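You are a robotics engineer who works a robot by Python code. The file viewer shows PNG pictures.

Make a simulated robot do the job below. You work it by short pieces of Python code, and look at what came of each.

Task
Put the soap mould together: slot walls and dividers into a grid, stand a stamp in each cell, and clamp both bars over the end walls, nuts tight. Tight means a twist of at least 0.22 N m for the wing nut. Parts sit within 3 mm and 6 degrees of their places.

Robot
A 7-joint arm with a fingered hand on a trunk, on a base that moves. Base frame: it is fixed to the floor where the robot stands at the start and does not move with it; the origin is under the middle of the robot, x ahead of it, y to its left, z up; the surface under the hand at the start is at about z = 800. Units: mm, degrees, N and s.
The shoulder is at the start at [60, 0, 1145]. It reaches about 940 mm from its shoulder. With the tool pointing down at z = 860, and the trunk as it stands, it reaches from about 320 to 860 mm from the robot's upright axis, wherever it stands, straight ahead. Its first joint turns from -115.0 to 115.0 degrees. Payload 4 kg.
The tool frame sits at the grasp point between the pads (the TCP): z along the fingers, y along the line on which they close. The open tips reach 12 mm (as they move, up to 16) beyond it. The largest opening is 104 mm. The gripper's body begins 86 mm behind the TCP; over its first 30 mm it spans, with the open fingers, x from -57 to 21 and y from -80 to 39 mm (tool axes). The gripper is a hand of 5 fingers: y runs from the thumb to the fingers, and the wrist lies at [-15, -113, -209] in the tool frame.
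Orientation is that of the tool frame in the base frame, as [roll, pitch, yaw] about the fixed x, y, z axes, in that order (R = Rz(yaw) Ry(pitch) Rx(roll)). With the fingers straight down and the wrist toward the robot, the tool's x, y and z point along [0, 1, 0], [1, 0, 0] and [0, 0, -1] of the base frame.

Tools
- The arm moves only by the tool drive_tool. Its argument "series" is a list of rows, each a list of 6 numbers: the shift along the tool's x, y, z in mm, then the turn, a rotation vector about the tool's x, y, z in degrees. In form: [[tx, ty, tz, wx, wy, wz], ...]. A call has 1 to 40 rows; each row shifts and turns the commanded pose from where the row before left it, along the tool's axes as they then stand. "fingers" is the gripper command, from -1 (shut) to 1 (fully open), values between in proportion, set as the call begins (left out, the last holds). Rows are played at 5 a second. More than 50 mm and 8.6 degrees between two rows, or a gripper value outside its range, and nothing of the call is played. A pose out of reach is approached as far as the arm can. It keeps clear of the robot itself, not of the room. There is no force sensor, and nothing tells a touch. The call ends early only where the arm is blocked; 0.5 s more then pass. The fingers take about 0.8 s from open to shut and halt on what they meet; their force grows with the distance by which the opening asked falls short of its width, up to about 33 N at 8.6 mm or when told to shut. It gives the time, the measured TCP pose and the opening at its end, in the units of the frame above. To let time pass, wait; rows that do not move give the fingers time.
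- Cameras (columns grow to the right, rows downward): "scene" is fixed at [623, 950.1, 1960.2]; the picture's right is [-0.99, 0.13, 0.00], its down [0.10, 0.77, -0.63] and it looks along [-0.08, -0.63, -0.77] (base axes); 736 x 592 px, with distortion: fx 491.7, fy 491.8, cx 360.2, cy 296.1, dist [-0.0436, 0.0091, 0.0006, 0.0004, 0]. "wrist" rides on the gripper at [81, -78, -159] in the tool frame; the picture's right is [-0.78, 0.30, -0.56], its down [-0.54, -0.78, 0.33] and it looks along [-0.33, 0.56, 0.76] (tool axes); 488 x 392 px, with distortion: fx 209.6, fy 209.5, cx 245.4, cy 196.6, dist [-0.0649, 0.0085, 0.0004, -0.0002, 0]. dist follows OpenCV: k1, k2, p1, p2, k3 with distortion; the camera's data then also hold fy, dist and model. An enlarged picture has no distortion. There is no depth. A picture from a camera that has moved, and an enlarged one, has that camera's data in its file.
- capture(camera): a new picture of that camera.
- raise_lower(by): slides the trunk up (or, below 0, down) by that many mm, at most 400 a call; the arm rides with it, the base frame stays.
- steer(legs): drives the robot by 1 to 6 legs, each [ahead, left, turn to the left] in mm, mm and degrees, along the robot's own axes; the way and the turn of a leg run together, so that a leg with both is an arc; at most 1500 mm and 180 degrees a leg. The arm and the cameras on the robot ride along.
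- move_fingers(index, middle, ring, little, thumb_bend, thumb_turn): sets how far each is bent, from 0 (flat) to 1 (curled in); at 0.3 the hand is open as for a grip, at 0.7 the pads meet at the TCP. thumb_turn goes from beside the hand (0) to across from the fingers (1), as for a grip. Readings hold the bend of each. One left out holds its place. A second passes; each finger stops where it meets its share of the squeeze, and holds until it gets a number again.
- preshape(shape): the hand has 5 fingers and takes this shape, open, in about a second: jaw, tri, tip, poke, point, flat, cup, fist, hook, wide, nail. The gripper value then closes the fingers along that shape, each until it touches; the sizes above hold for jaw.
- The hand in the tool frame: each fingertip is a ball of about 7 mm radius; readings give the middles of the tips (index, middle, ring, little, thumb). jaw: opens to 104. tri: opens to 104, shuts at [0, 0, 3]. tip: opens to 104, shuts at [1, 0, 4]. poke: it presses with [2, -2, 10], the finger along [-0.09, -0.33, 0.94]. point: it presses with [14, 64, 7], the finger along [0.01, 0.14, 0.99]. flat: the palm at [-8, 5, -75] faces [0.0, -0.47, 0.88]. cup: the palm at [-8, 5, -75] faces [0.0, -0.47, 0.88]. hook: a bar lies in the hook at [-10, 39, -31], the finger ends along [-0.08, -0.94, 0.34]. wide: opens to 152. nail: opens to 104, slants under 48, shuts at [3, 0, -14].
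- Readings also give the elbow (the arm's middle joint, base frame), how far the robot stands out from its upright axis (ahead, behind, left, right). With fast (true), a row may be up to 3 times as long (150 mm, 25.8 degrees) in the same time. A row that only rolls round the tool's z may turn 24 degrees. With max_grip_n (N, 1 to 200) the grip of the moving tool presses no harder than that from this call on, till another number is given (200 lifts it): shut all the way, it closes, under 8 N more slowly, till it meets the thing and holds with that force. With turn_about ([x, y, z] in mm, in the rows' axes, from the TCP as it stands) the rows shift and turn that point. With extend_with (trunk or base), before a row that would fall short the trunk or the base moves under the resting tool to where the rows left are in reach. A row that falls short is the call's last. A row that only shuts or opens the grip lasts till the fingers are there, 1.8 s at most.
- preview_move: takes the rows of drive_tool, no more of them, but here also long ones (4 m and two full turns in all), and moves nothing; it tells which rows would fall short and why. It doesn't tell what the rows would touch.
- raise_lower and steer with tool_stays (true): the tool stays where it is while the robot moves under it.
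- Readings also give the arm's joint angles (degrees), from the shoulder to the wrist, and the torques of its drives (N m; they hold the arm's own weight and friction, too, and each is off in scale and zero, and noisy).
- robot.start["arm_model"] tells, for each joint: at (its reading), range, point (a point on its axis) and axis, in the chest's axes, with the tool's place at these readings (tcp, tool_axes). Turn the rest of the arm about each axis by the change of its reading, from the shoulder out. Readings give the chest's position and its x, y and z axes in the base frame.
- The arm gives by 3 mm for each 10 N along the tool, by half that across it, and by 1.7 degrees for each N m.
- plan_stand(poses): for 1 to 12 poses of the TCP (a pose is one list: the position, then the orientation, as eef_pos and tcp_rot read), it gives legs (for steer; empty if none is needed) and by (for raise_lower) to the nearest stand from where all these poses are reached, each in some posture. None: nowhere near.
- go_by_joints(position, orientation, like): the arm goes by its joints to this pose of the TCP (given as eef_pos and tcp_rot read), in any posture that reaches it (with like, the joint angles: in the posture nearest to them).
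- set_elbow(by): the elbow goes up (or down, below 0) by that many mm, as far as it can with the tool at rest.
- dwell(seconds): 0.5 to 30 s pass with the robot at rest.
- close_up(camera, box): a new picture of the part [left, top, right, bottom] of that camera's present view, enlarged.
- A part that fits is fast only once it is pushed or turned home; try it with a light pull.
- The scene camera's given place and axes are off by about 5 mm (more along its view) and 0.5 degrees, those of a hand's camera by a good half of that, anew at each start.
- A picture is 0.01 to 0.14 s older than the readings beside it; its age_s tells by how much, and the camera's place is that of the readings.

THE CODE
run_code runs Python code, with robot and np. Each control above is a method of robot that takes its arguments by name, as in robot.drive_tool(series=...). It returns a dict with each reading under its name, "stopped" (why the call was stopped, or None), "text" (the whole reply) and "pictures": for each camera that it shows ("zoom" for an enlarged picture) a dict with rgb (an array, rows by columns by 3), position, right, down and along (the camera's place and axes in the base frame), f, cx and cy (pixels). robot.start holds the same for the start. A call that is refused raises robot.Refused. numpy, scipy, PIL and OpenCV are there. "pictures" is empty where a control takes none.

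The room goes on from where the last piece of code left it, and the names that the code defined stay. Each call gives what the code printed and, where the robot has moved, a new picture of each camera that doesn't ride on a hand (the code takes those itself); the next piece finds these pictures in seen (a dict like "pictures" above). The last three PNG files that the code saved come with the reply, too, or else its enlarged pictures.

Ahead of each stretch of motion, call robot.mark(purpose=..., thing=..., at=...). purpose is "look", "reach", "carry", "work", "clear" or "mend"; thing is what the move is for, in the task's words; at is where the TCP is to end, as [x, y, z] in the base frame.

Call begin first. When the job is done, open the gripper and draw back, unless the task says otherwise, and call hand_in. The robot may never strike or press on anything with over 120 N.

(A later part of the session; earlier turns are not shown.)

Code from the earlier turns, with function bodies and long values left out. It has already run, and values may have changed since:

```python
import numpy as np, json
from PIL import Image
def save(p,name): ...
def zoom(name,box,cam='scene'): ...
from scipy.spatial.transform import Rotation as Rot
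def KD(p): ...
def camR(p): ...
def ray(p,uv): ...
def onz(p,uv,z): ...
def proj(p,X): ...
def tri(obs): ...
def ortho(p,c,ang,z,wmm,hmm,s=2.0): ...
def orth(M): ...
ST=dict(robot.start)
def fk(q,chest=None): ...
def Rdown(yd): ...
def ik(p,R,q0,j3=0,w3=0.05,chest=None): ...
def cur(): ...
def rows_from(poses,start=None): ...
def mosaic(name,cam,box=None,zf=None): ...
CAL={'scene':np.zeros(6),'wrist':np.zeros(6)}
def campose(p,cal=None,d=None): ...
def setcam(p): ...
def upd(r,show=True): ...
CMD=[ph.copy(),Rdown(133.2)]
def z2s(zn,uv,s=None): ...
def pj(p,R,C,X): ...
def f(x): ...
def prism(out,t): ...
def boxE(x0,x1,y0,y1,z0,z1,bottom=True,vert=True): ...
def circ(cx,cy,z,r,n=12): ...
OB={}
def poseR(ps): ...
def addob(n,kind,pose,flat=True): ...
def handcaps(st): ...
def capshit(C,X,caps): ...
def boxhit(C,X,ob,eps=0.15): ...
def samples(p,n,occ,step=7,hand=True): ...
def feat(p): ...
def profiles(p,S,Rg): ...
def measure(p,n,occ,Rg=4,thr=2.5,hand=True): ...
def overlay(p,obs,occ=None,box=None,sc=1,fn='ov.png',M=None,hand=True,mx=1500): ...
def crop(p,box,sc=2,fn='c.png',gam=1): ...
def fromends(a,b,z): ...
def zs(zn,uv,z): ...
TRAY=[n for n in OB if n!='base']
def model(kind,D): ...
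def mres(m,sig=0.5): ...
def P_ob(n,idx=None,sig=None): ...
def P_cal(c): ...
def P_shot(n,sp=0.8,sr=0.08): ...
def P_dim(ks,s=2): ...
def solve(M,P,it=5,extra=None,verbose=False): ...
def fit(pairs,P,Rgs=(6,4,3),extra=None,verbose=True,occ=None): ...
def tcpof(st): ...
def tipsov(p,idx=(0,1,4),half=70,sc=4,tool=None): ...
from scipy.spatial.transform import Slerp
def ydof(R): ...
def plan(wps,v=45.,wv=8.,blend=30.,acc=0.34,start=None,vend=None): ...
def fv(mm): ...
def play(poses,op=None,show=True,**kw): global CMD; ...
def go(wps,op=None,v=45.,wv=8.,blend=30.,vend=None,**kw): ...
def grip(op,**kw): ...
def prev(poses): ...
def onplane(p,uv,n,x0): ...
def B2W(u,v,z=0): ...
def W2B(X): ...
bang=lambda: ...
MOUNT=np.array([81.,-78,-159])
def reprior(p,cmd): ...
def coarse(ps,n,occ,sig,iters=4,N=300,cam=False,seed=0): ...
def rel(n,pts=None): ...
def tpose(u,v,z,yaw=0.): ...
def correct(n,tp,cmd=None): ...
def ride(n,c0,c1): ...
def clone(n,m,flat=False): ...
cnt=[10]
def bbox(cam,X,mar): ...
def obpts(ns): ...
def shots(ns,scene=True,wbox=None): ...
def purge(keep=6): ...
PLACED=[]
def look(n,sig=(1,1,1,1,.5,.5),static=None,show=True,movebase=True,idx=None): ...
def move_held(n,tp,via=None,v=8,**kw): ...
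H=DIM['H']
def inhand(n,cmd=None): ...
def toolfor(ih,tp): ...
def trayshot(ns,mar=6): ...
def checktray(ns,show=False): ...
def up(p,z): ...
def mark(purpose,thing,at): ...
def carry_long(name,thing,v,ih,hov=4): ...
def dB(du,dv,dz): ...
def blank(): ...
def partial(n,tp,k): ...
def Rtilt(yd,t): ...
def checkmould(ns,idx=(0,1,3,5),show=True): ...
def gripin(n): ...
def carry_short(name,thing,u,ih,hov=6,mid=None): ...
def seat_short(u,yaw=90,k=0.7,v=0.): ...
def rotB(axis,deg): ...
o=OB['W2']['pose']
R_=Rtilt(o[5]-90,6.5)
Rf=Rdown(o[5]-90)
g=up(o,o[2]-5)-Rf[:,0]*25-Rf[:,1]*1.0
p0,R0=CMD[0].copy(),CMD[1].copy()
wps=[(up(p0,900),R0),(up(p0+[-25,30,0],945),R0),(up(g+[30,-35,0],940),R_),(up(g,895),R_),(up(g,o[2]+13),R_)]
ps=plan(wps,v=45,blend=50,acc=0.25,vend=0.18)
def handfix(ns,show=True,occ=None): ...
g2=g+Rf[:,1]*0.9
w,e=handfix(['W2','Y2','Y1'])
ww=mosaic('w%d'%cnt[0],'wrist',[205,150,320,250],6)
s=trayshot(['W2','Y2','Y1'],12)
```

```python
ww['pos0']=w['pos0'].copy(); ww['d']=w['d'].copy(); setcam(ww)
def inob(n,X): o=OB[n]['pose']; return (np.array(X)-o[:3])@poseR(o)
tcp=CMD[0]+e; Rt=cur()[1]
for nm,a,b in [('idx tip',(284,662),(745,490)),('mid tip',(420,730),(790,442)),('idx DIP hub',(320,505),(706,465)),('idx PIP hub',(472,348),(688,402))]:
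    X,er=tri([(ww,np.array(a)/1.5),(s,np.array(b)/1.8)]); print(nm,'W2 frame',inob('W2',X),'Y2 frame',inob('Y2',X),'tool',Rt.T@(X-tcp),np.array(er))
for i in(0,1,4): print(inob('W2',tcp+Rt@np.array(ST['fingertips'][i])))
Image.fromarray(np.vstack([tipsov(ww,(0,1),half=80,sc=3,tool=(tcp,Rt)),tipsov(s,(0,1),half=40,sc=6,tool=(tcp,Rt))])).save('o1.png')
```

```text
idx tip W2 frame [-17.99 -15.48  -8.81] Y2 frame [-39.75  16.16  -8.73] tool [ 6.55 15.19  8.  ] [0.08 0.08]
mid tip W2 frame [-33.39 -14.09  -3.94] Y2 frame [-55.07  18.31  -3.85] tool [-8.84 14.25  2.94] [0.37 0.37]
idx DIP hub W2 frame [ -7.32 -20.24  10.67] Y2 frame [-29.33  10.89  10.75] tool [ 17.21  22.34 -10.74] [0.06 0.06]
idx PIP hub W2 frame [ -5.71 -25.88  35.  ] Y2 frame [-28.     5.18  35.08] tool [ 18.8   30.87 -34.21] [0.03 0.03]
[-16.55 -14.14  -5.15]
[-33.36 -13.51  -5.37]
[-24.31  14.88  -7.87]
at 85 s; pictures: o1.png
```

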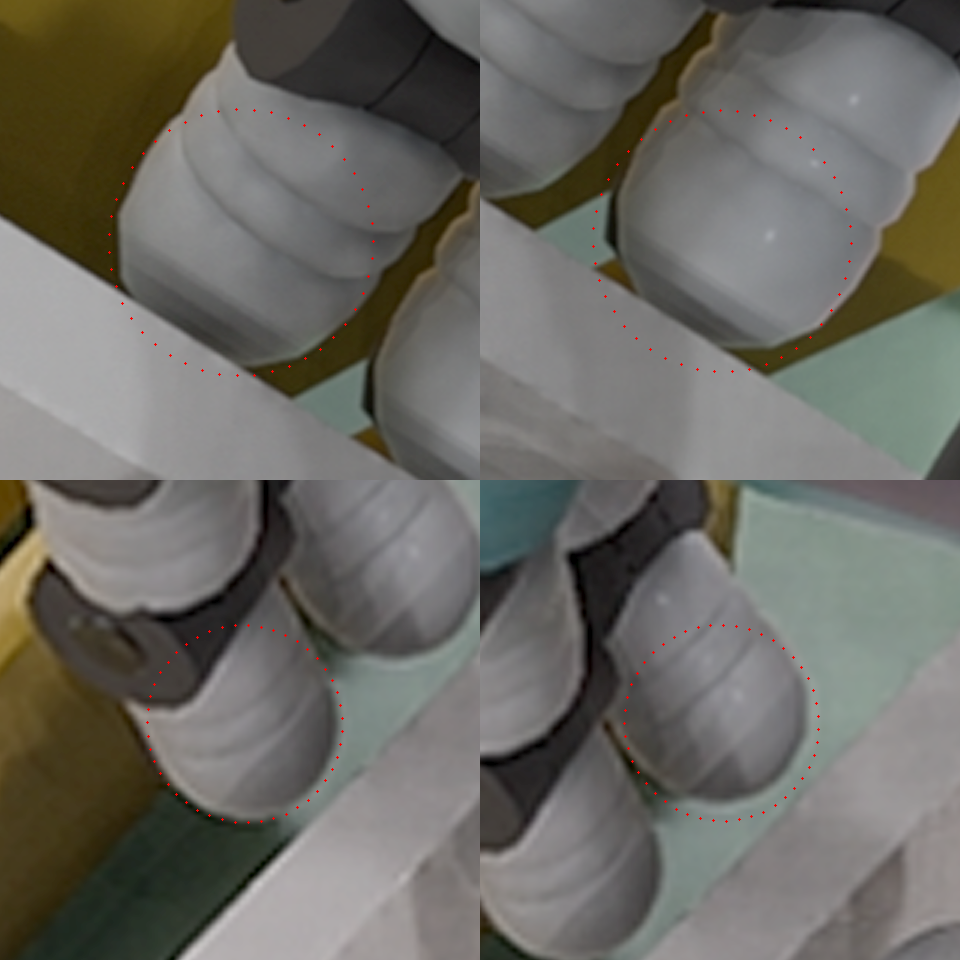

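```python
mark('mend','second end wall',CMD[0]+[0,0,1.5])
p0=CMD[0].copy(); yv=Rf[:,1]
r=play([(p0+[0,0,3.2],R_),(p0+[0,0,4.8],R_),(p0+[0,0,4.8]-yv*1.4,R_),(p0+[0,0,3.6]-yv*2.6,R_),(p0+[0,0,1.6]-yv*2.6,R_)])
w,e=handfix(['W2','Y2','Y1'])
```

```text
t 86.0 pos [425.3, 330.5, 853.4] rot [173.3, 0.1, 41.4] yd -48.6 open 15.4 stopped None 
 q [-101.6, 94.5, -78.6, 87.4, 50.7, 62.5, 77.3] tau [0.15, -14.19, -5.34, 0.38, -0.51, -0.35, 0.05] 
 tips [[8.0, 14.3, 4.2], [-8.8, 13.5, 4.3], [-25.0, -7.4, -55.2], [-36.5, -8.1, -60.4], [0.5, -14.9, 3.4]] bend [0.64, 0.64, 0.95, 0.96, 0.63, 1.0]
 cmd [424.73 331.24 853.15] meas-cmd [ 0.57 -0.74  0.25] rot err [-0.22 -0.06  0.42]
   w39 W2 182 / 189 med|r| 0.24
   w39 Y2 46 / 152 med|r| 1.43
   w39 Y1 79 / 81 med|r| 0.28
tcp by picture - cmd [-0.38 -0.74  0.1 ] in tool [-0.77  0.32 -0.06]
at 86 s; pictures: scene, o1.png
```

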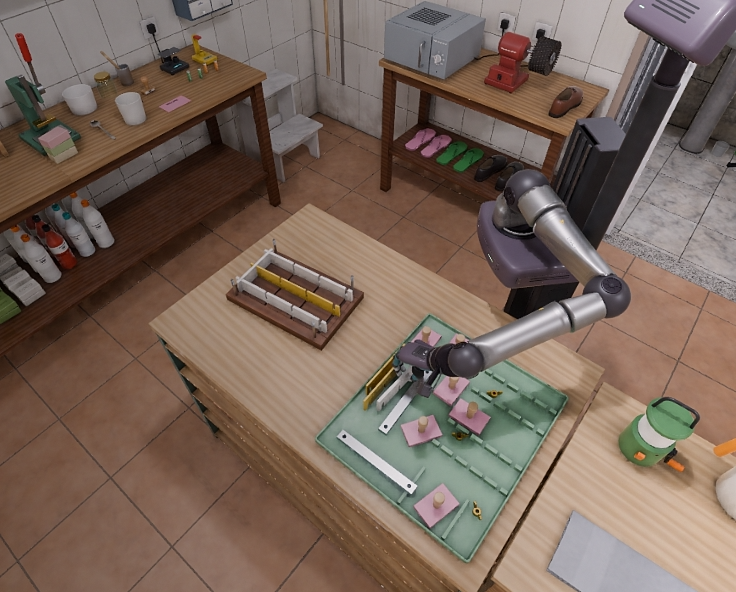

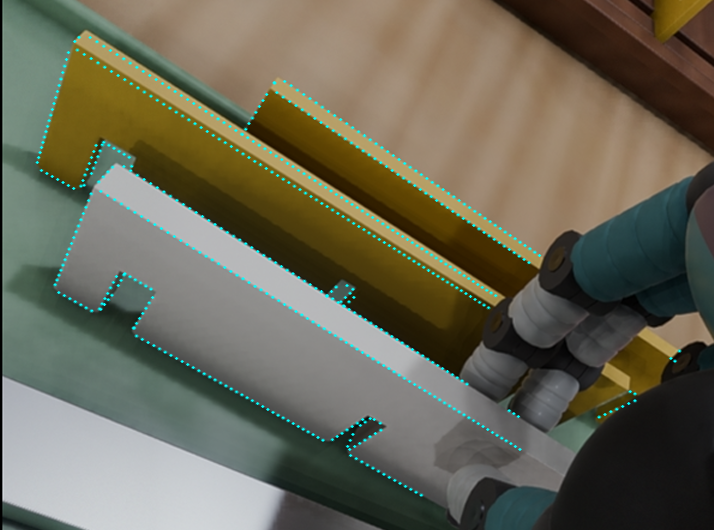

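```python
M,sd=fit({w['name']:['W2','Y1']},P_shot(w['name'],1.5,0.1),Rgs=(4,3),occ={w['name']:TRAY})
s=trayshot(['W2','Y2','Y1'],12); clone('Y2','tmp'); occ=[m for m in TRAY if m!='Y2']
coarse([w,s],'tmp',occ,[1.5,1.5,.3,2,.2,.3],iters=3,N=200)
fit({w['name']:['tmp'],s['name']:['tmp']},P_ob('tmp',range(6),[2,2,2,2,1,1]),Rgs=(4,3),verbose=True,occ={w['name']:occ,s['name']:occ}); d=OB['tmp']['pose']-OB['Y2']['pose']; print(d)
if abs(d[3])<3.3:
    ih=gripin('W2')
    s=checktray(['Y2','Y1'],show=True)
```

```text
w39 W2 182 / 189 med|r| 0.16
   w39 Y1 79 / 81 med|r| 0.15
   w39 tmp 154 / 154 med|r| 0.53
   s40 tmp 136 / 138 med|r| 0.20
[ 0.83 -0.92  0.29  1.5   0.06 -0.07]
t 87.1 pos [425.4, 330.5, 852.9] rot [173.3, 0.1, 41.4] yd -48.6 open 2.1 stopped None 
 q [-101.6, 94.5, -78.6, 87.3, 50.7, 62.5, 77.3] tau [-0.27, -14.64, -5.71, 0.82, -0.58, -0.3, 0.01] 
 tips [[7.9, 6.7, 4.3], [-6.4, 7.9, 3.5], [-24.8, -6.9, -57.8], [-35.8, -7.5, -64.1], [0.1, -10.1, 3.6]] bend [0.7, 0.7, 0.97, 0.98, 0.68, 1.0]
 cmd [424.73 331.24 853.15] meas-cmd [ 0.67 -0.74 -0.25] rot err [-0.22 -0.06  0.42]
Y2 141 / 141 res 0.14 [481.69 337.97 856.46   0.     0.    43.77] moved [-0.14  0.02 -0.01]
Y1 120 / 122 res 0.26 [470.18 295.75 856.62   0.     0.    43.5 ] moved [-0.14  0.14 -0.08]
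at 87 s; pictures: scene, o3.png
```

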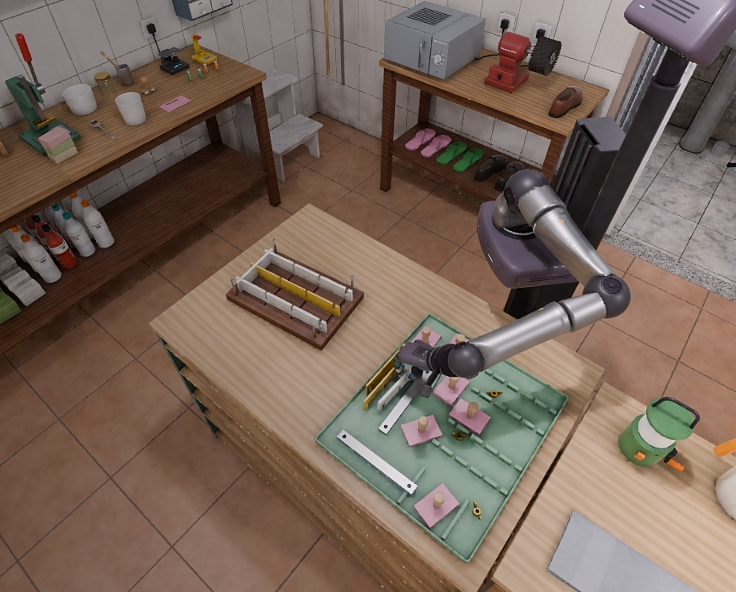

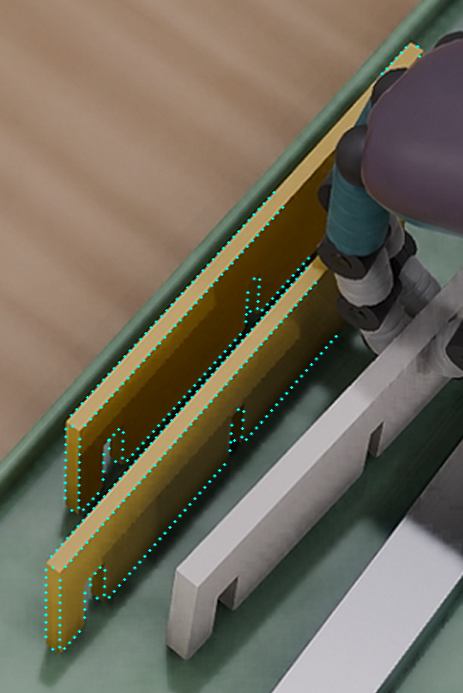

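```python
def carry_short(name,thing,u,ih,hov=6,lift=930):
    tp=tpose(u,0,H+42+hov,90); 
    if toolfor(ih,tp)[1][:,1]@dB(1,0,0)<0: tp[5]-=180
    t,Rt=toolfor(ih,tp); p0,R0=CMD[0].copy(),CMD[1].copy(); y0=ydof(R0); y1=ydof(Rt)
    mark('carry',thing,up(t,t[2]-hov-50))
    d=(t-p0)*[1,1,0]; d/=np.linalg.norm(d); mix=lambda s:Slerp([0,1],Rot.from_matrix([R0,Rt]))([s]).as_matrix()[0]
    wps=[(up(p0,lift),R0),(up(p0+d*30,975),mix(.08)),(up(t-d*40,978),mix(.92)),(up(t,952),Rt),(t,Rt)]
    ps=plan(wps,v=42,blend=45,acc=0.22,vend=0.14); prev(ps); r=play(ps)
    addob('h',OB[name]['kind'],tp,flat=False); TRAY.remove(name)
    return look('h',sig=(2,2,2,2,1.5,1.5))
print(ih[0],Rot.from_matrix(ih[1]).as_euler('xyz',degrees=True))
ih=(np.array([25.3,-1.3,-3.3]),Rot.from_euler('xyz',[175.5,0,0],degrees=True).as_matrix())
w,s=carry_short('W2','second end wall',-144,ih)
```

```text
[25.    3.07 -3.07] [-173.5    0.     0. ]
every row is in reach
t 90.9 pos [573.4, 71.3, 923.9] rot [-175.5, 0.2, 50.9] yd -39.1 open 0.8 stopped None 
 q [-61.5, 66.4, -68.5, 101.2, 60.8, 34.0, 13.9] tau [-0.45, -13.32, -5.02, -2.93, 0.03, -1.04, 0.06] 
 tips [[7.9, 6.7, 4.3], [-9.3, 7.2, 4.0], [-25.5, -4.3, -65.1], [-37.3, -5.5, -71.2], [-1.5, -9.4, 1.8]] bend [0.7, 0.7, 1.0, 1.0, 0.68, 1.0]
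 cmd [572.87  71.49 924.14] meas-cmd [ 0.53 -0.19 -0.24] rot err [-0.16  0.13  0.06]
shot w42 d [ 0.07 -0.   -0.08  0.06  0.01 -0.11] base moved [-0.01 -0.03  0.01] [('w42', 'base', 709, 0.69), ('w42', 'h', 177, 0.21), ('s42', 'base', 808, 0.23), ('s42', 'h', 136, 0.15)]
h in base frame [-141.92    0.34   97.78] angles [ 9.62  2.41 89.3 ] sd [0.09 0.13 0.19 0.12 0.11 0.05]
 bottom ends/mid [[-151.19, -83.84, 52.62], [-150.19, -1.61, 49.15], [-149.19, 80.62, 45.69]]
at 91 s; pictures: scene, o1.png, o2.png
```

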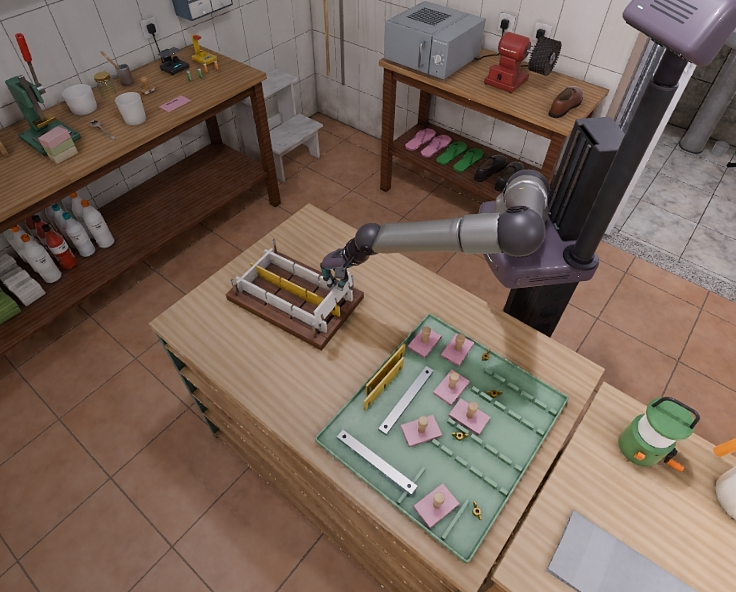

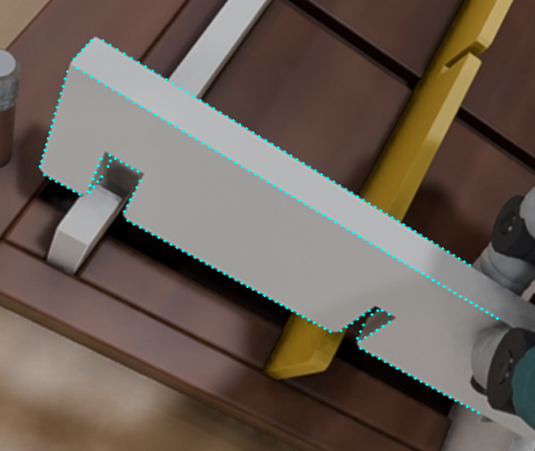

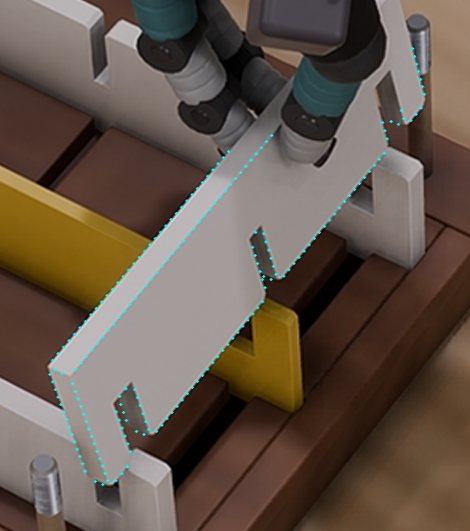

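```python
move_held('h',tpose(-144,0,H+44.5,90),v=6,wv=4)
w,s=look('h',show=False); blank()
IH_S=inhand('h'); print(IH_S[0],Rot.from_matrix(IH_S[1]).as_euler('xyz',degrees=True))
```

```text
t 92.3 pos [573.6, 72.8, 919.0] rot [175.0, -2.0, 51.9] yd -38.3 open 0.7 stopped None 
 q [-66.4, 67.8, -67.0, 106.7, 65.4, 21.2, 13.5] tau [-0.57, -12.85, -5.29, -2.33, 0.02, -1.27, 0.07] 
 tips [[7.9, 6.7, 4.3], [-9.3, 7.2, 4.0], [-25.5, -4.3, -65.1], [-37.3, -5.5, -71.2], [-1.3, -9.1, 1.8]] bend [0.7, 0.7, 1.0, 1.0, 0.68, 1.0]
 cmd [572.03  71.96 919.09] meas-cmd [ 1.57  0.84 -0.09] rot err [-0.11  0.28 -0.02]
shot w43 d [ 0.11  0.3   0.21  0.05  0.09 -0.04] base moved [-0.02  0.01  0.01] [('w43', 'base', 720, 0.49), ('w43', 'h', 174, 0.12), ('s43', 'base', 810, 0.22), ('s43', 'h', 112, 0.29)]
h in base frame [-143.83    0.16   93.59] angles [ 0.07  0.12 90.16] sd [0.1  0.15 0.21 0.11 0.14 0.08]
 bottom ends/mid [[-143.66, -82.25, 44.4], [-143.89, 0.06, 44.23], [-144.12, 82.37, 44.06]]
[25.69  0.88 -3.59] [-174.81   -2.45    0.69]
at 92 s; pictures: scene, o1.png
```

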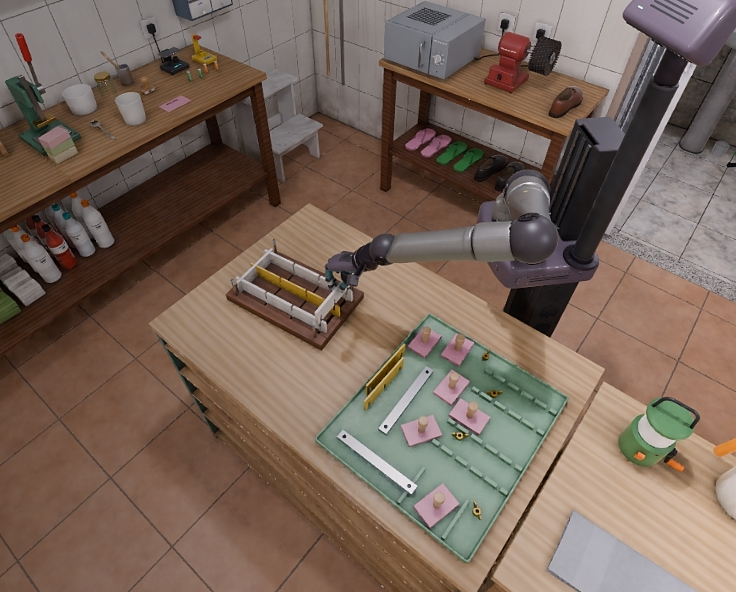

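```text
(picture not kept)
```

```python
def seat_short(u,k=0.6):
    t1=partial('h',tpose(u,0,H+42,90),k); t1[4]=0.25; t2=t1.copy(); t2[2]-=30
    move_held('h',t2,via=[t1],v=7)
    dz=cur()[0][2]-CMD[0][2]
    if dz>2.8: print('BLOCKED',dz); return False
    t3=t2.copy(); t3[:3]+=dB(0,0.15,0); t3[2]=B2W(0,0,H+1)[2]; t3[4]=0.5
    t4=t3.copy(); t4[2]=B2W(0,0,H-8.8)[2]; t4[4]=0.3
    move_held('h',t4,via=[t3],v=4); return True
ok=seat_short(-144)
w,s=look('h',sig=(1,1,3,1,1,.5))
```

```text
t 94.1 pos [573.8, 71.2, 892.7] rot [174.8, -2.2, 51.9] yd -38.3 open 0.7 stopped None 
 q [-64.9, 69.7, -63.4, 106.2, 68.6, 18.0, 12.2] tau [0.5, -11.36, -2.92, -1.72, -0.05, -0.18, -0.01] 
 tips [[9.0, 6.0, 3.8], [-9.3, 7.2, 4.0], [-25.5, -4.3, -65.1], [-37.3, -5.5, -71.2], [-1.3, -9.1, 1.8]] bend [0.7, 0.7, 1.0, 1.0, 0.68, 1.0]
 cmd [571.85  71.97 886.92] meas-cmd [ 1.95 -0.77  5.78] rot err [ 0.05 -0.05  0.07]
BLOCKED 5.776689532310002
shot w44 d [ 0.83 -0.7  -1.63  0.05  0.02 -0.07] base moved [ 0.04 -0.01 -0.01] [('w44', 'base', 692, 0.63), ('w44', 'h', 160, 0.16), ('s44', 'base', 779, 0.2), ('s44', 'h', 90, 0.14)]
h in base frame [-146.57   -0.09   66.63] angles [-0.05 -0.06 94.08] sd [0.12 0.15 0.28 0.12 0.19 0.1 ]
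 bottom ends/mid [[-140.67, -82.13, 17.18], [-146.54, -0.03, 17.27], [-152.4, 82.07, 17.36]]
at 94 s; pictures: scene, o1.png, o2.png
```

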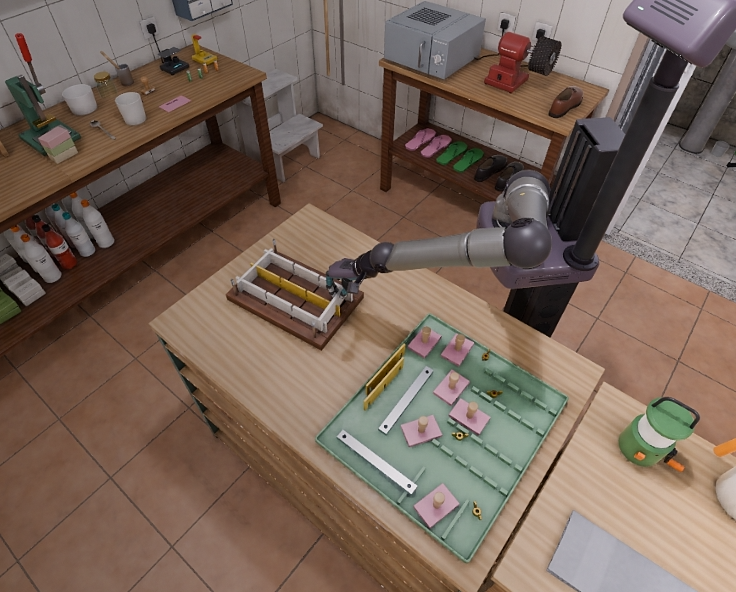

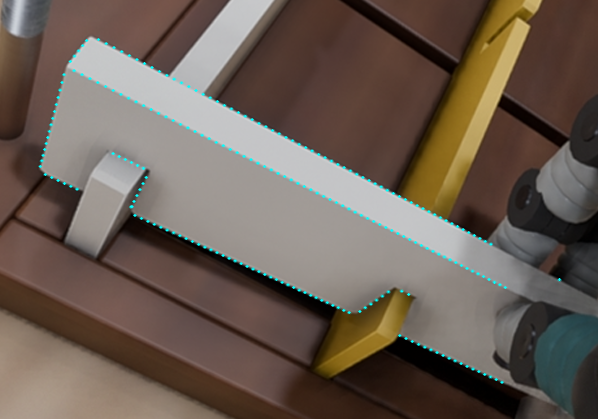

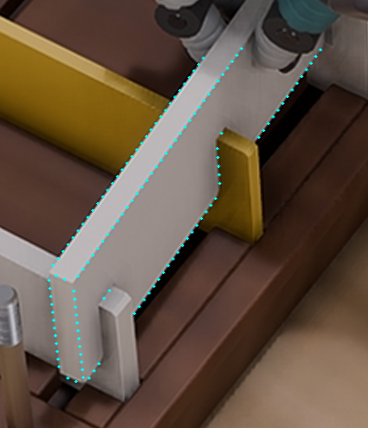

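```python
mark('mend','second end wall',CMD[0]+[0,0,8])
p0,R0=CMD[0].copy(),CMD[1].copy()
r=play([(p0+[0,0,3],R0),(p0+[0,0,6.5],R0),(p0+[0,0,8],rotB(2,-1.5)@R0),(p0+[0,0,8]+dB(0.5,0,0),rotB(2,-3.2)@R0),(p0+[0,0,8]+dB(0.7,0,0),rotB(2,-3.8)@R0)])
OB['h']['pose'][:]=tpose(-144,0,H+20,90.3)
w,s=look('h',sig=(2,2,2,1,1,2))
```

```text
t 95.5 pos [572.5, 71.1, 896.8] rot [174.7, -2.0, 48.4] yd -41.8 open 0.7 stopped None 
 q [-67.2, 73.3, -67.7, 105.1, 65.8, 23.2, 20.1] tau [-0.67, -13.25, -5.61, -2.19, -0.09, -1.06, 0.05] 
 tips [[9.0, 6.0, 3.8], [-9.3, 7.2, 4.0], [-25.5, -4.3, -65.1], [-37.3, -5.5, -71.2], [-1.3, -9.1, 1.8]] bend [0.7, 0.7, 1.0, 1.0, 0.68, 1.0]
 cmd [572.39  71.53 894.92] meas-cmd [ 0.11 -0.43  1.88] rot err [-0.17  0.01  0.36]
shot w45 d [-0.22 -0.31 -0.53 -0.05  0.08  0.02] base moved [ 0.   -0.01 -0.01] [('w45', 'base', 815, 0.69), ('w45', 'h', 163, 0.12), ('s45', 'base', 807, 0.22), ('s45', 'h', 103, 0.21)]
h in base frame [-144.29    0.21   70.63] angles [-0.54 -0.29 90.72] sd [0.11 0.15 0.26 0.11 0.17 0.09]
 bottom ends/mid [[-142.79, -81.84, 20.86], [-143.82, 0.47, 21.27], [-144.86, 82.77, 21.68]]
at 96 s; pictures: scene, o1.png, o2.png
```

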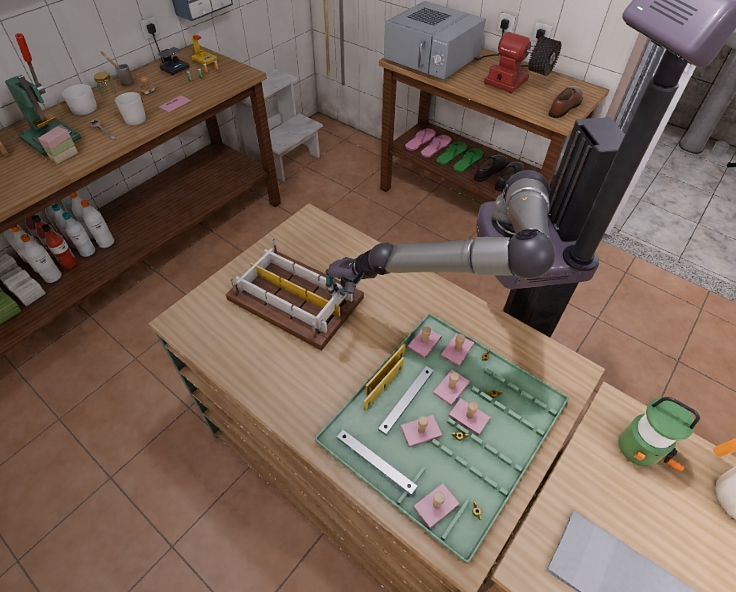

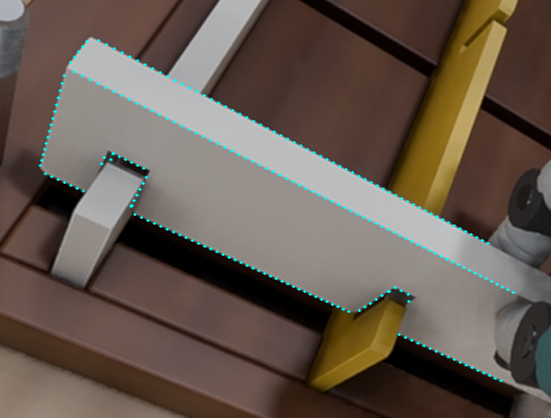

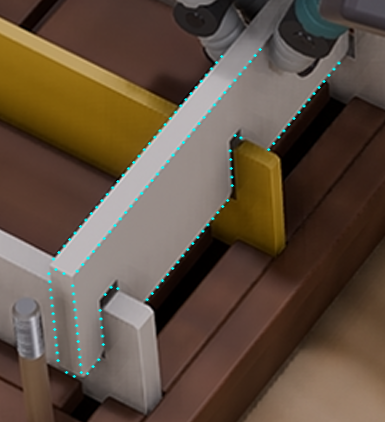

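```python
def seat2(u,k=0.9):
    t1=partial('h',tpose(u,0,H+19.5,90),k); t1[4]=0.2; t1b=t1.copy(); t1b[2]-=1.5; t2=t1.copy(); t2[2]-=7
    c0=[CMD[0].copy(),CMD[1].copy()]; a=correct('h',t1); b=correct('h',t1b); c=correct('h',t2)
    play([a,b,((b[0]+c[0])/2,c[1]),c]); ride('h',c0,c)
    dz=cur()[0][2]-CMD[0][2]
    if dz>2.8: print('BLOCKED',dz); return False
    t3=t2.copy(); t3[:3]+=dB(0,0.15,0); t3[2]=B2W(0,0,H+1)[2]; t3[4]=0.5
    t4=t3.copy(); t4[2]=B2W(0,0,H-9.2)[2]; t4[4]=0.3
    move_held('h',t4,via=[t3],v=4); return True
mark('carry','second end wall',up(CMD[0],867))
ok=seat2(-143.9)
w,s=look('h',sig=(1,1,3,1,1,.5))
```

```text
t 96.6 pos [573.5, 71.5, 890.1] rot [175.1, -1.6, 47.7] yd -42.4 open 0.8 stopped None 
 q [-67.0, 74.6, -67.6, 104.3, 65.4, 24.1, 21.7] tau [0.31, -12.21, -4.02, -0.66, -0.11, -0.35, 0.03] 
 tips [[7.4, 5.6, 4.3], [-9.3, 7.2, 4.0], [-25.5, -4.3, -65.1], [-37.3, -5.5, -71.2], [-1.3, -9.1, 1.8]] bend [0.7, 0.7, 1.0, 1.0, 0.68, 1.0]
 cmd [572.24  71.33 886.37] meas-cmd [1.26 0.17 3.73] rot err [-0.12 -0.11  0.32]
BLOCKED 3.7306723051815425
shot w46 d [ 0.1  -0.22 -0.92  0.06  0.03  0.03] base moved [ 0.   -0.02  0.02] [('w46', 'base', 748, 0.77), ('w46', 'h', 157, 0.18), ('s46', 'base', 783, 0.24), ('s46', 'h', 94, 0.21)]
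h in base frame [-144.22    1.03   62.65] angles [-0.27  1.86 89.6 ] sd [0.11 0.16 0.27 0.12 0.18 0.1 ]
 bottom ends/mid [[-144.58, -82.84, 15.99], [-144.0, -0.58, 13.31], [-143.42, 81.69, 10.63]]
at 97 s; pictures: scene, o1.png, o2.png
```

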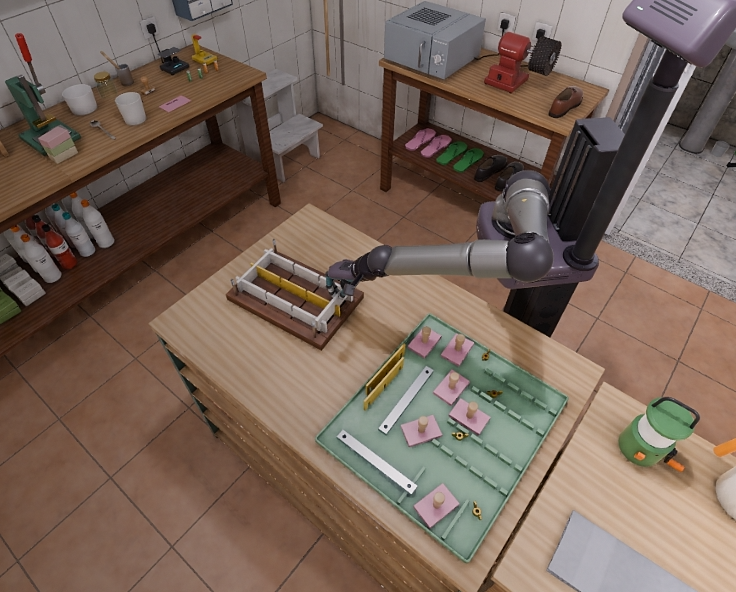

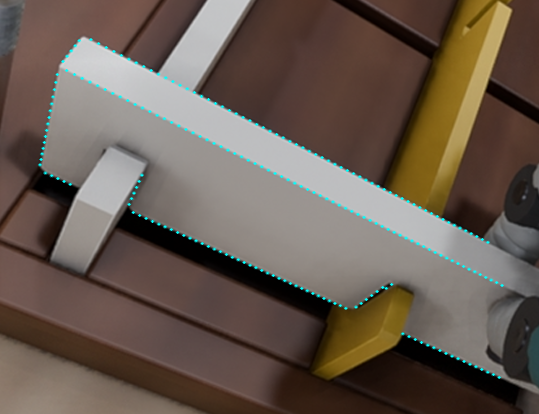

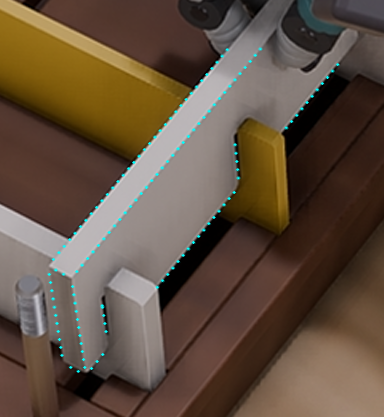

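```python
mark('mend','second end wall',CMD[0])
p0,R0=CMD[0].copy(),CMD[1].copy(); R1=rotB(0,0.5)@rotB(2,0.3)@R0
r=play([(p0+dB(0.3,0.2,2.2),R0),(p0+dB(0.9,0.6,3.0),R1),(p0+dB(1.0,0.7,2.0),R1),(p0+dB(0.8,0.5,0),R1),(p0+dB(0.5,0.3,-2),R1)])
OB['h']['pose'][:]=tpose(-144,0,H+11,90); OB['h']['pose'][4]=0.5
w,s=look('h',sig=(1,1,3,1,1,.5))
```

```text
t 98.0 pos [573.8, 71.0, 884.0] rot [175.4, -1.7, 47.9] yd -42.2 open 0.8 stopped None 
 q [-66.2, 74.2, -66.4, 104.3, 66.0, 23.1, 20.9] tau [0.19, -13.32, -5.19, -1.92, 0.02, -1.27, 0.07] 
 tips [[7.4, 5.6, 4.3], [-9.3, 7.2, 4.0], [-25.5, -4.3, -65.1], [-37.3, -5.5, -71.2], [-1.3, -9.1, 1.8]] bend [0.7, 0.7, 1.0, 1.0, 0.68, 1.0]
 cmd [572.82  71.24 884.37] meas-cmd [ 0.98 -0.24 -0.37] rot err [-0.23  0.36  0.23]
shot w47 d [ 0.19  0.29  0.19  0.05  0.   -0.06] base moved [-0.01  0.02 -0.  ] [('w47', 'base', 780, 0.7), ('w47', 'h', 154, 0.14), ('s47', 'base', 773, 0.21), ('s47', 'h', 96, 0.16)]
h in base frame [-143.33   -0.08   58.57] angles [ 0.06 -0.36 89.58] sd [0.11 0.15 0.27 0.12 0.18 0.09]
 bottom ends/mid [[-143.99, -82.07, 8.69], [-143.39, 0.23, 9.2], [-142.78, 82.54, 9.72]]
at 98 s; pictures: scene, o1.png, o2.png
```

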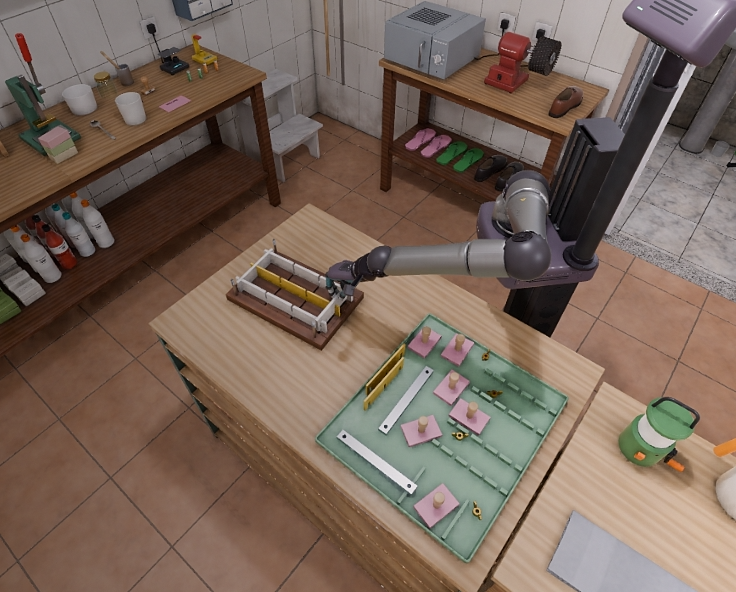

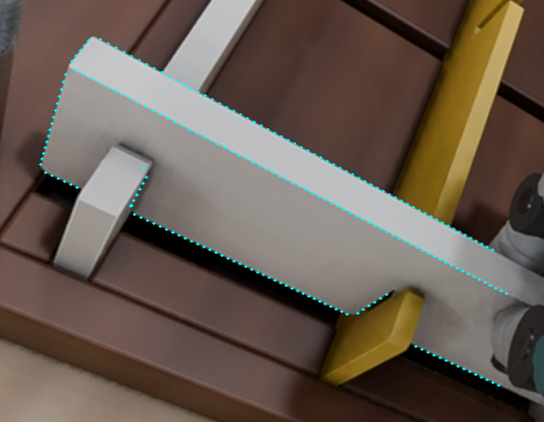

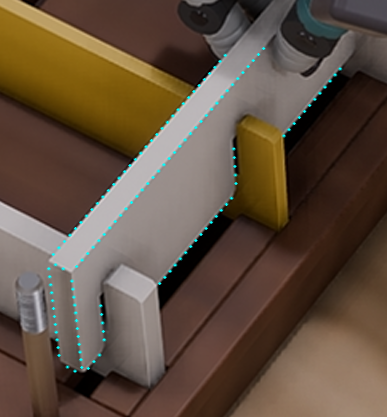

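```python
mark('carry','second end wall',up(CMD[0],867))
t=tpose(-143.9,0.2,H+1.8,90); t[4]=0.35
move_held('h',t,v=3.5,wv=1)
w,s=look('h',show=False); b=rel('h')
def home(u,k=0.6,press=9.2):
    t=partial('h',tpose(u,0.2,H-0.5,90),k); t[4]=OB['h']['pose'][4]*0.4+0.35*0.6; t2=t.copy(); t2[2]=B2W(0,0,H-press)[2]; t2[4]=0.2
    move_held('h',t2,via=[t],v=3); return look('h',sig=(1,1,3,1,1,.5))
if np.abs(b[:3,0]+144).max()<0.75: w,s=home(-144)
else: blank()
```

```text
t 99.1 pos [573.8, 70.8, 878.7] rot [175.2, -1.3, 48.3] yd -41.8 open 0.8 stopped None 
 q [-66.1, 75.0, -65.8, 104.0, 66.1, 22.4, 20.9] tau [-0.83, -13.36, -5.0, -1.86, -0.06, -1.07, 0.06] 
 tips [[7.4, 5.6, 4.3], [-9.3, 7.2, 4.0], [-25.5, -4.3, -65.1], [-37.3, -5.5, -71.2], [-1.3, -9.1, 1.8]] bend [0.7, 0.7, 1.0, 1.0, 0.68, 1.0]
 cmd [572.67  71.66 877.28] meas-cmd [ 1.13 -0.86  1.42] rot err [-0.08  0.08  0.21]
shot w48 d [-0.03  0.43 -0.12 -0.03  0.09 -0.  ] base moved [-0. -0. -0.] [('w48', 'base', 757, 0.72), ('w48', 'h', 155, 0.16), ('s48', 'base', 756, 0.22), ('s48', 'h', 91, 0.11)]
h in base frame [-144.04    0.4    51.7 ] angles [-0.29  0.44 89.59] sd [0.11 0.16 0.27 0.12 0.18 0.09]
 bottom ends/mid [[-144.39, -82.29, 2.97], [-143.8, 0.01, 2.34], [-143.21, 82.32, 1.71]]
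at 99 s; pictures: scene, o1.png
```

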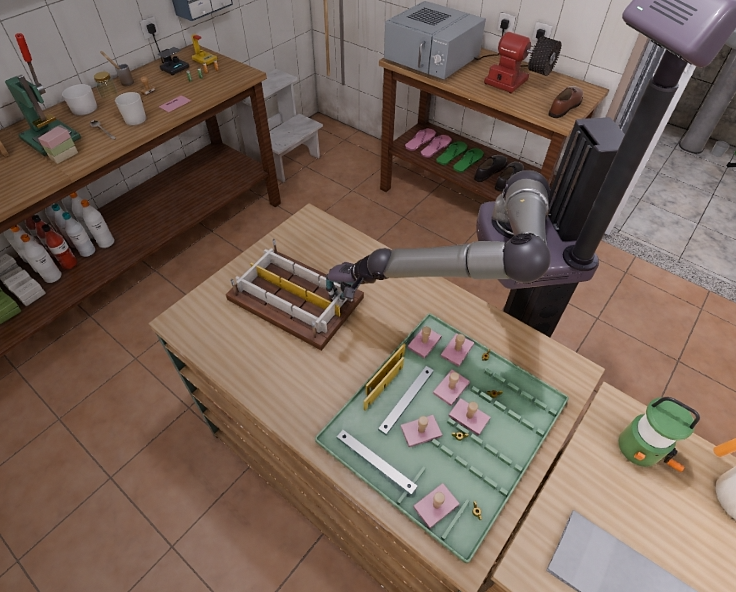

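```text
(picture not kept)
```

```python
p0,R0=CMD[0].copy(),CMD[1].copy()
r=play([(p0+dB(0,0,-0.2),rotB(2,0.6)@R0),(p0+dB(0,0,-0.5),rotB(2,1.0)@R0)])
OB['h']['pose'][5]+=0.3
w,s=look('h',show=False); b=rel('h')
if np.abs(b[:3,0]+144).max()<0.6: w,s=home(-144)
else: blank()
```

```text
t 100.0 pos [574.1, 71.0, 878.3] rot [175.2, -1.1, 49.1] yd -41.0 open 0.8 stopped None 
 q [-65.8, 74.5, -65.2, 104.1, 66.3, 21.7, 19.7] tau [-0.06, -14.15, -5.06, -2.2, 0.01, -1.23, 0.01] 
 tips [[7.4, 5.6, 4.3], [-9.3, 7.2, 4.0], [-25.5, -4.3, -65.1], [-37.3, -5.5, -71.2], [-1.3, -9.1, 1.8]] bend [0.7, 0.7, 1.0, 1.0, 0.68, 1.0]
 cmd [572.67  71.66 876.78] meas-cmd [ 1.43 -0.66  1.52] rot err [-0.23  0.21  0.01]
shot w49 d [-0.5   0.53  0.28  0.05  0.01 -0.09] base moved [0.02 0.   0.01] [('w49', 'base', 754, 0.71), ('w49', 'h', 156, 0.15), ('s49', 'base', 756, 0.2), ('s49', 'h', 93, 0.11)]
h in base frame [-144.19    0.77   51.14] angles [-0.31  0.7  89.89] sd [0.11 0.16 0.27 0.12 0.18 0.09]
 bottom ends/mid [[-144.08, -82.15, 2.79], [-143.92, 0.16, 1.78], [-143.77, 82.46, 0.77]]
t 101.8 pos [573.9, 70.1, 870.1] rot [175.4, -1.8, 49.2] yd -40.9 open 0.8 stopped None 
 q [-64.4, 73.6, -62.8, 104.3, 67.8, 19.2, 17.8] tau [-1.02, -12.38, -3.49, -2.64, 0.03, -0.26, 0.02] 
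 tips [[7.4, 5.6, 4.3], [-9.3, 7.2, 4.0], [-25.5, -4.3, -65.1], [-37.3, -5.5, -71.2], [-1.3, -9.1, 1.8]] bend [0.7, 0.7, 1.0, 1.0, 0.68, 1.0]
 cmd [572.58  71.35 865.57] meas-cmd [ 1.32 -1.25  4.53] rot err [-0.08  0.07  0.05]
shot w50 d [ 0.73 -0.09 -0.91  0.01 -0.04  0.01] base moved [-0.01  0.03 -0.02] [('w50', 'base', 760, 0.71), ('w50', 'h', 114, 0.13), ('s50', 'base', 752, 0.19), ('s50', 'h', 70, 0.12)]
h in base frame [-143.74   -0.94   44.6 ] angles [ 0.03 -1.89 90.15] sd [0.18 0.17 0.41 0.37 0.18 0.12]
 bottom ends/mid [[-143.56, -81.57, -7.46], [-143.77, 0.69, -4.74], [-143.98, 82.96, -2.02]]
at 102 s; pictures: scene, o1.png, o2.png
```

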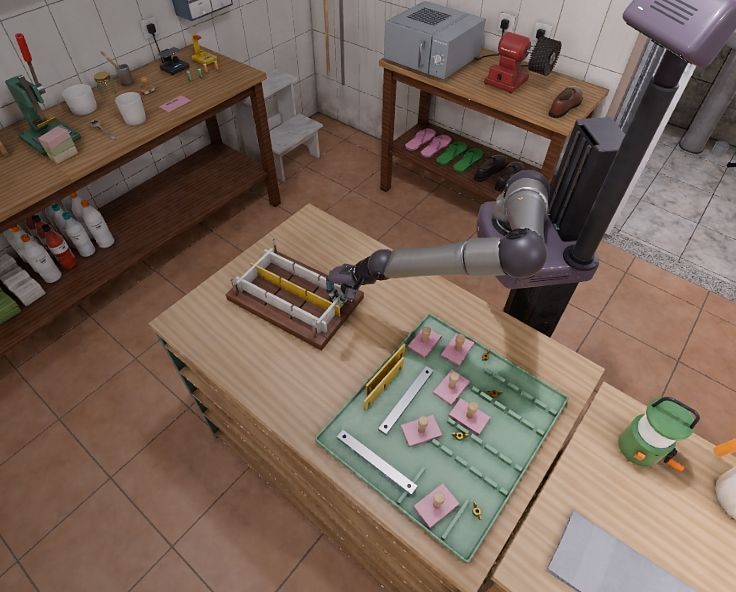

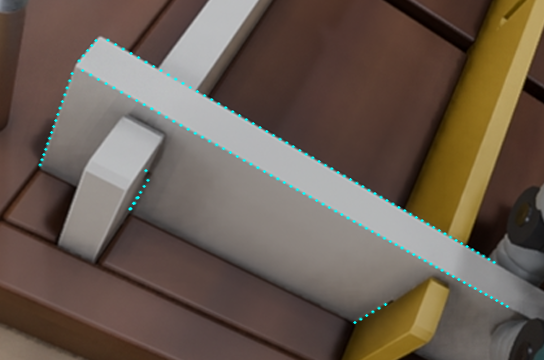

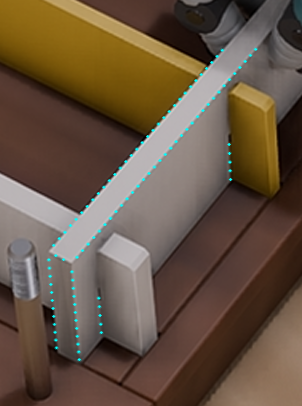

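```python
mark('mend','second end wall',CMD[0])
p0,R0=CMD[0].copy(),CMD[1].copy(); R1=rotB(0,-1.0)@R0
r=play([(p0+dB(0,-0.1,3.5),R0),(p0+dB(0,-0.4,7),R1),(p0+dB(0,-0.6,8.5),R1),(p0+dB(0,-0.6,7),R1),(p0+dB(0,-0.5,4.5),rotB(0,-0.7)@R0),(p0+dB(0,-0.4,2),rotB(0,-0.3)@R0),(p0+dB(0,-0.3,0),R0)])
OB['h']['pose'][:]=tpose(-144,0,43,90)
w,s=look('h',sig=(1,1,3,1,1.5,.5))
```

```text
t 103.5 pos [573.4, 71.3, 867.6] rot [175.4, -1.9, 49.1] yd -41.1 open 0.8 stopped None 
 q [-64.4, 74.0, -62.7, 104.2, 68.2, 19.2, 17.8] tau [0.13, -13.2, -3.96, -0.97, 0.01, -0.65, -0.03] 
 tips [[7.3, 6.4, 3.5], [-9.3, 7.2, 4.0], [-25.5, -4.3, -65.1], [-37.3, -5.5, -71.2], [-1.3, -9.1, 1.8]] bend [0.7, 0.7, 1.0, 1.0, 0.68, 1.0]
 cmd [572.39  71.11 865.57] meas-cmd [1.01 0.19 2.03] rot err [-0.    0.01 -0.05]
shot w51 d [ 0.07 -0.5  -0.52  0.09  0.05 -0.07] base moved [ 0.   -0.01  0.  ] [('w51', 'base', 759, 0.71), ('w51', 'h', 112, 0.14), ('s51', 'base', 741, 0.2), ('s51', 'h', 66, 0.16)]
h in base frame [-143.61   -0.21   41.96] angles [-0.21  0.06 90.  ] sd [0.18 0.18 0.41 0.39 0.2  0.12]
 bottom ends/mid [[-143.42, -82.57, -7.32], [-143.43, -0.26, -7.4], [-143.44, 82.06, -7.49]]
at 104 s; pictures: scene, o1.png, o2.png
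```

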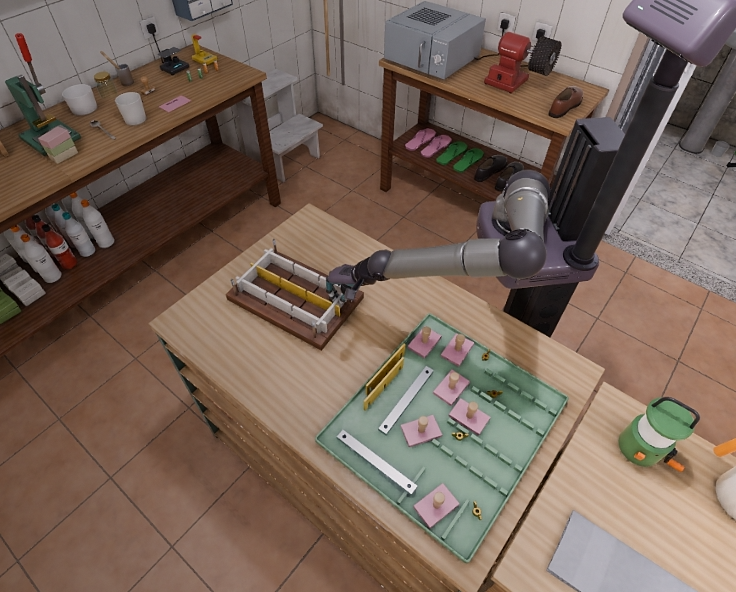

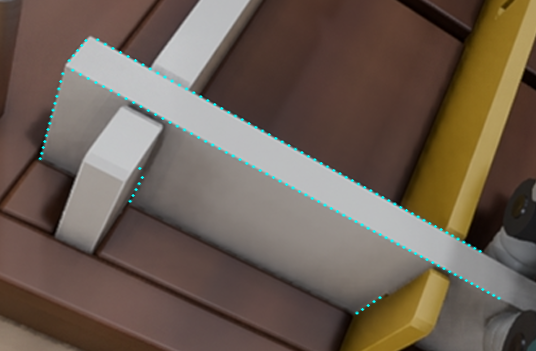

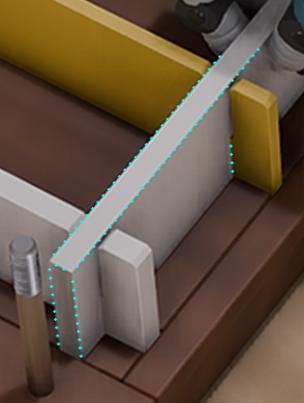

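```python
clone('h','mW2'); PLACED.append('mW2'); OB['mW2']['pose'][3:5]=0
checktray(['Y2','Y1'])
mark('clear','second end wall',up(CMD[0],930))
grip(15,show=False)
o=OB['Y2']['pose']; R_=Rtilt(o[5]-90-0.5,5); Rf=Rdown(o[5]-90); g=up(o,o[2]-6)+Rf[:,0]*66+Rf[:,1]*0.3
p0,R0=CMD[0].copy(),CMD[1].copy()
wps=[(up(p0,905),R0),(up(p0+[-5,30,0],940),R0),(up(g+[5,-35,0],935),R_),(up(g,895),R_),(up(g,o[2]+13),R_)]
ps=plan(wps,v=45,blend=50,acc=0.25,vend=0.18); prev(ps)
mark('reach','first short divider',g)
r=play(ps)
w,e=handfix(['Y2','Y1','barB'])
```

```text
Y2 184 / 188 res 0.18 [481.73 338.   856.46   0.     0.    43.78] moved [0.04 0.04 0.01]
Y1 181 / 185 res 0.14 [470.25 295.73 856.62   0.     0.    43.58] moved [ 0.07 -0.02  0.08]
every row is in reach
t 108.4 pos [530.5, 383.7, 869.4] rot [175.1, 0.3, 43.4] yd -46.6 open 16.3 stopped None 
 q [-82.9, 94.2, -83.0, 62.3, 49.1, 68.6, 77.9] tau [-0.47, -17.14, -5.42, 0.05, -0.51, -0.35, 0.02] 
 tips [[8.8, 13.6, 3.4], [-8.8, 14.8, 3.7], [-25.2, -7.4, -56.0], [-36.5, -8.6, -61.9], [-0.6, -16.3, 3.0]] bend [0.65, 0.64, 0.95, 0.96, 0.64, 1.0]
 cmd [529.59 383.45 869.46] meas-cmd [ 0.91  0.25 -0.06] rot err [-0.13  0.29  0.11]
   w53 Y2 64 / 65 med|r| 0.30
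   w53 Y1 6 / 6 med|r| 0.59
   w53 barB 90 / 212 med|r| 0.55
tcp by picture - cmd [-0.75  0.63 -0.26] in tool [-0.11 -0.99  0.17]
at 108 s; pictures: scene, o1.png
```

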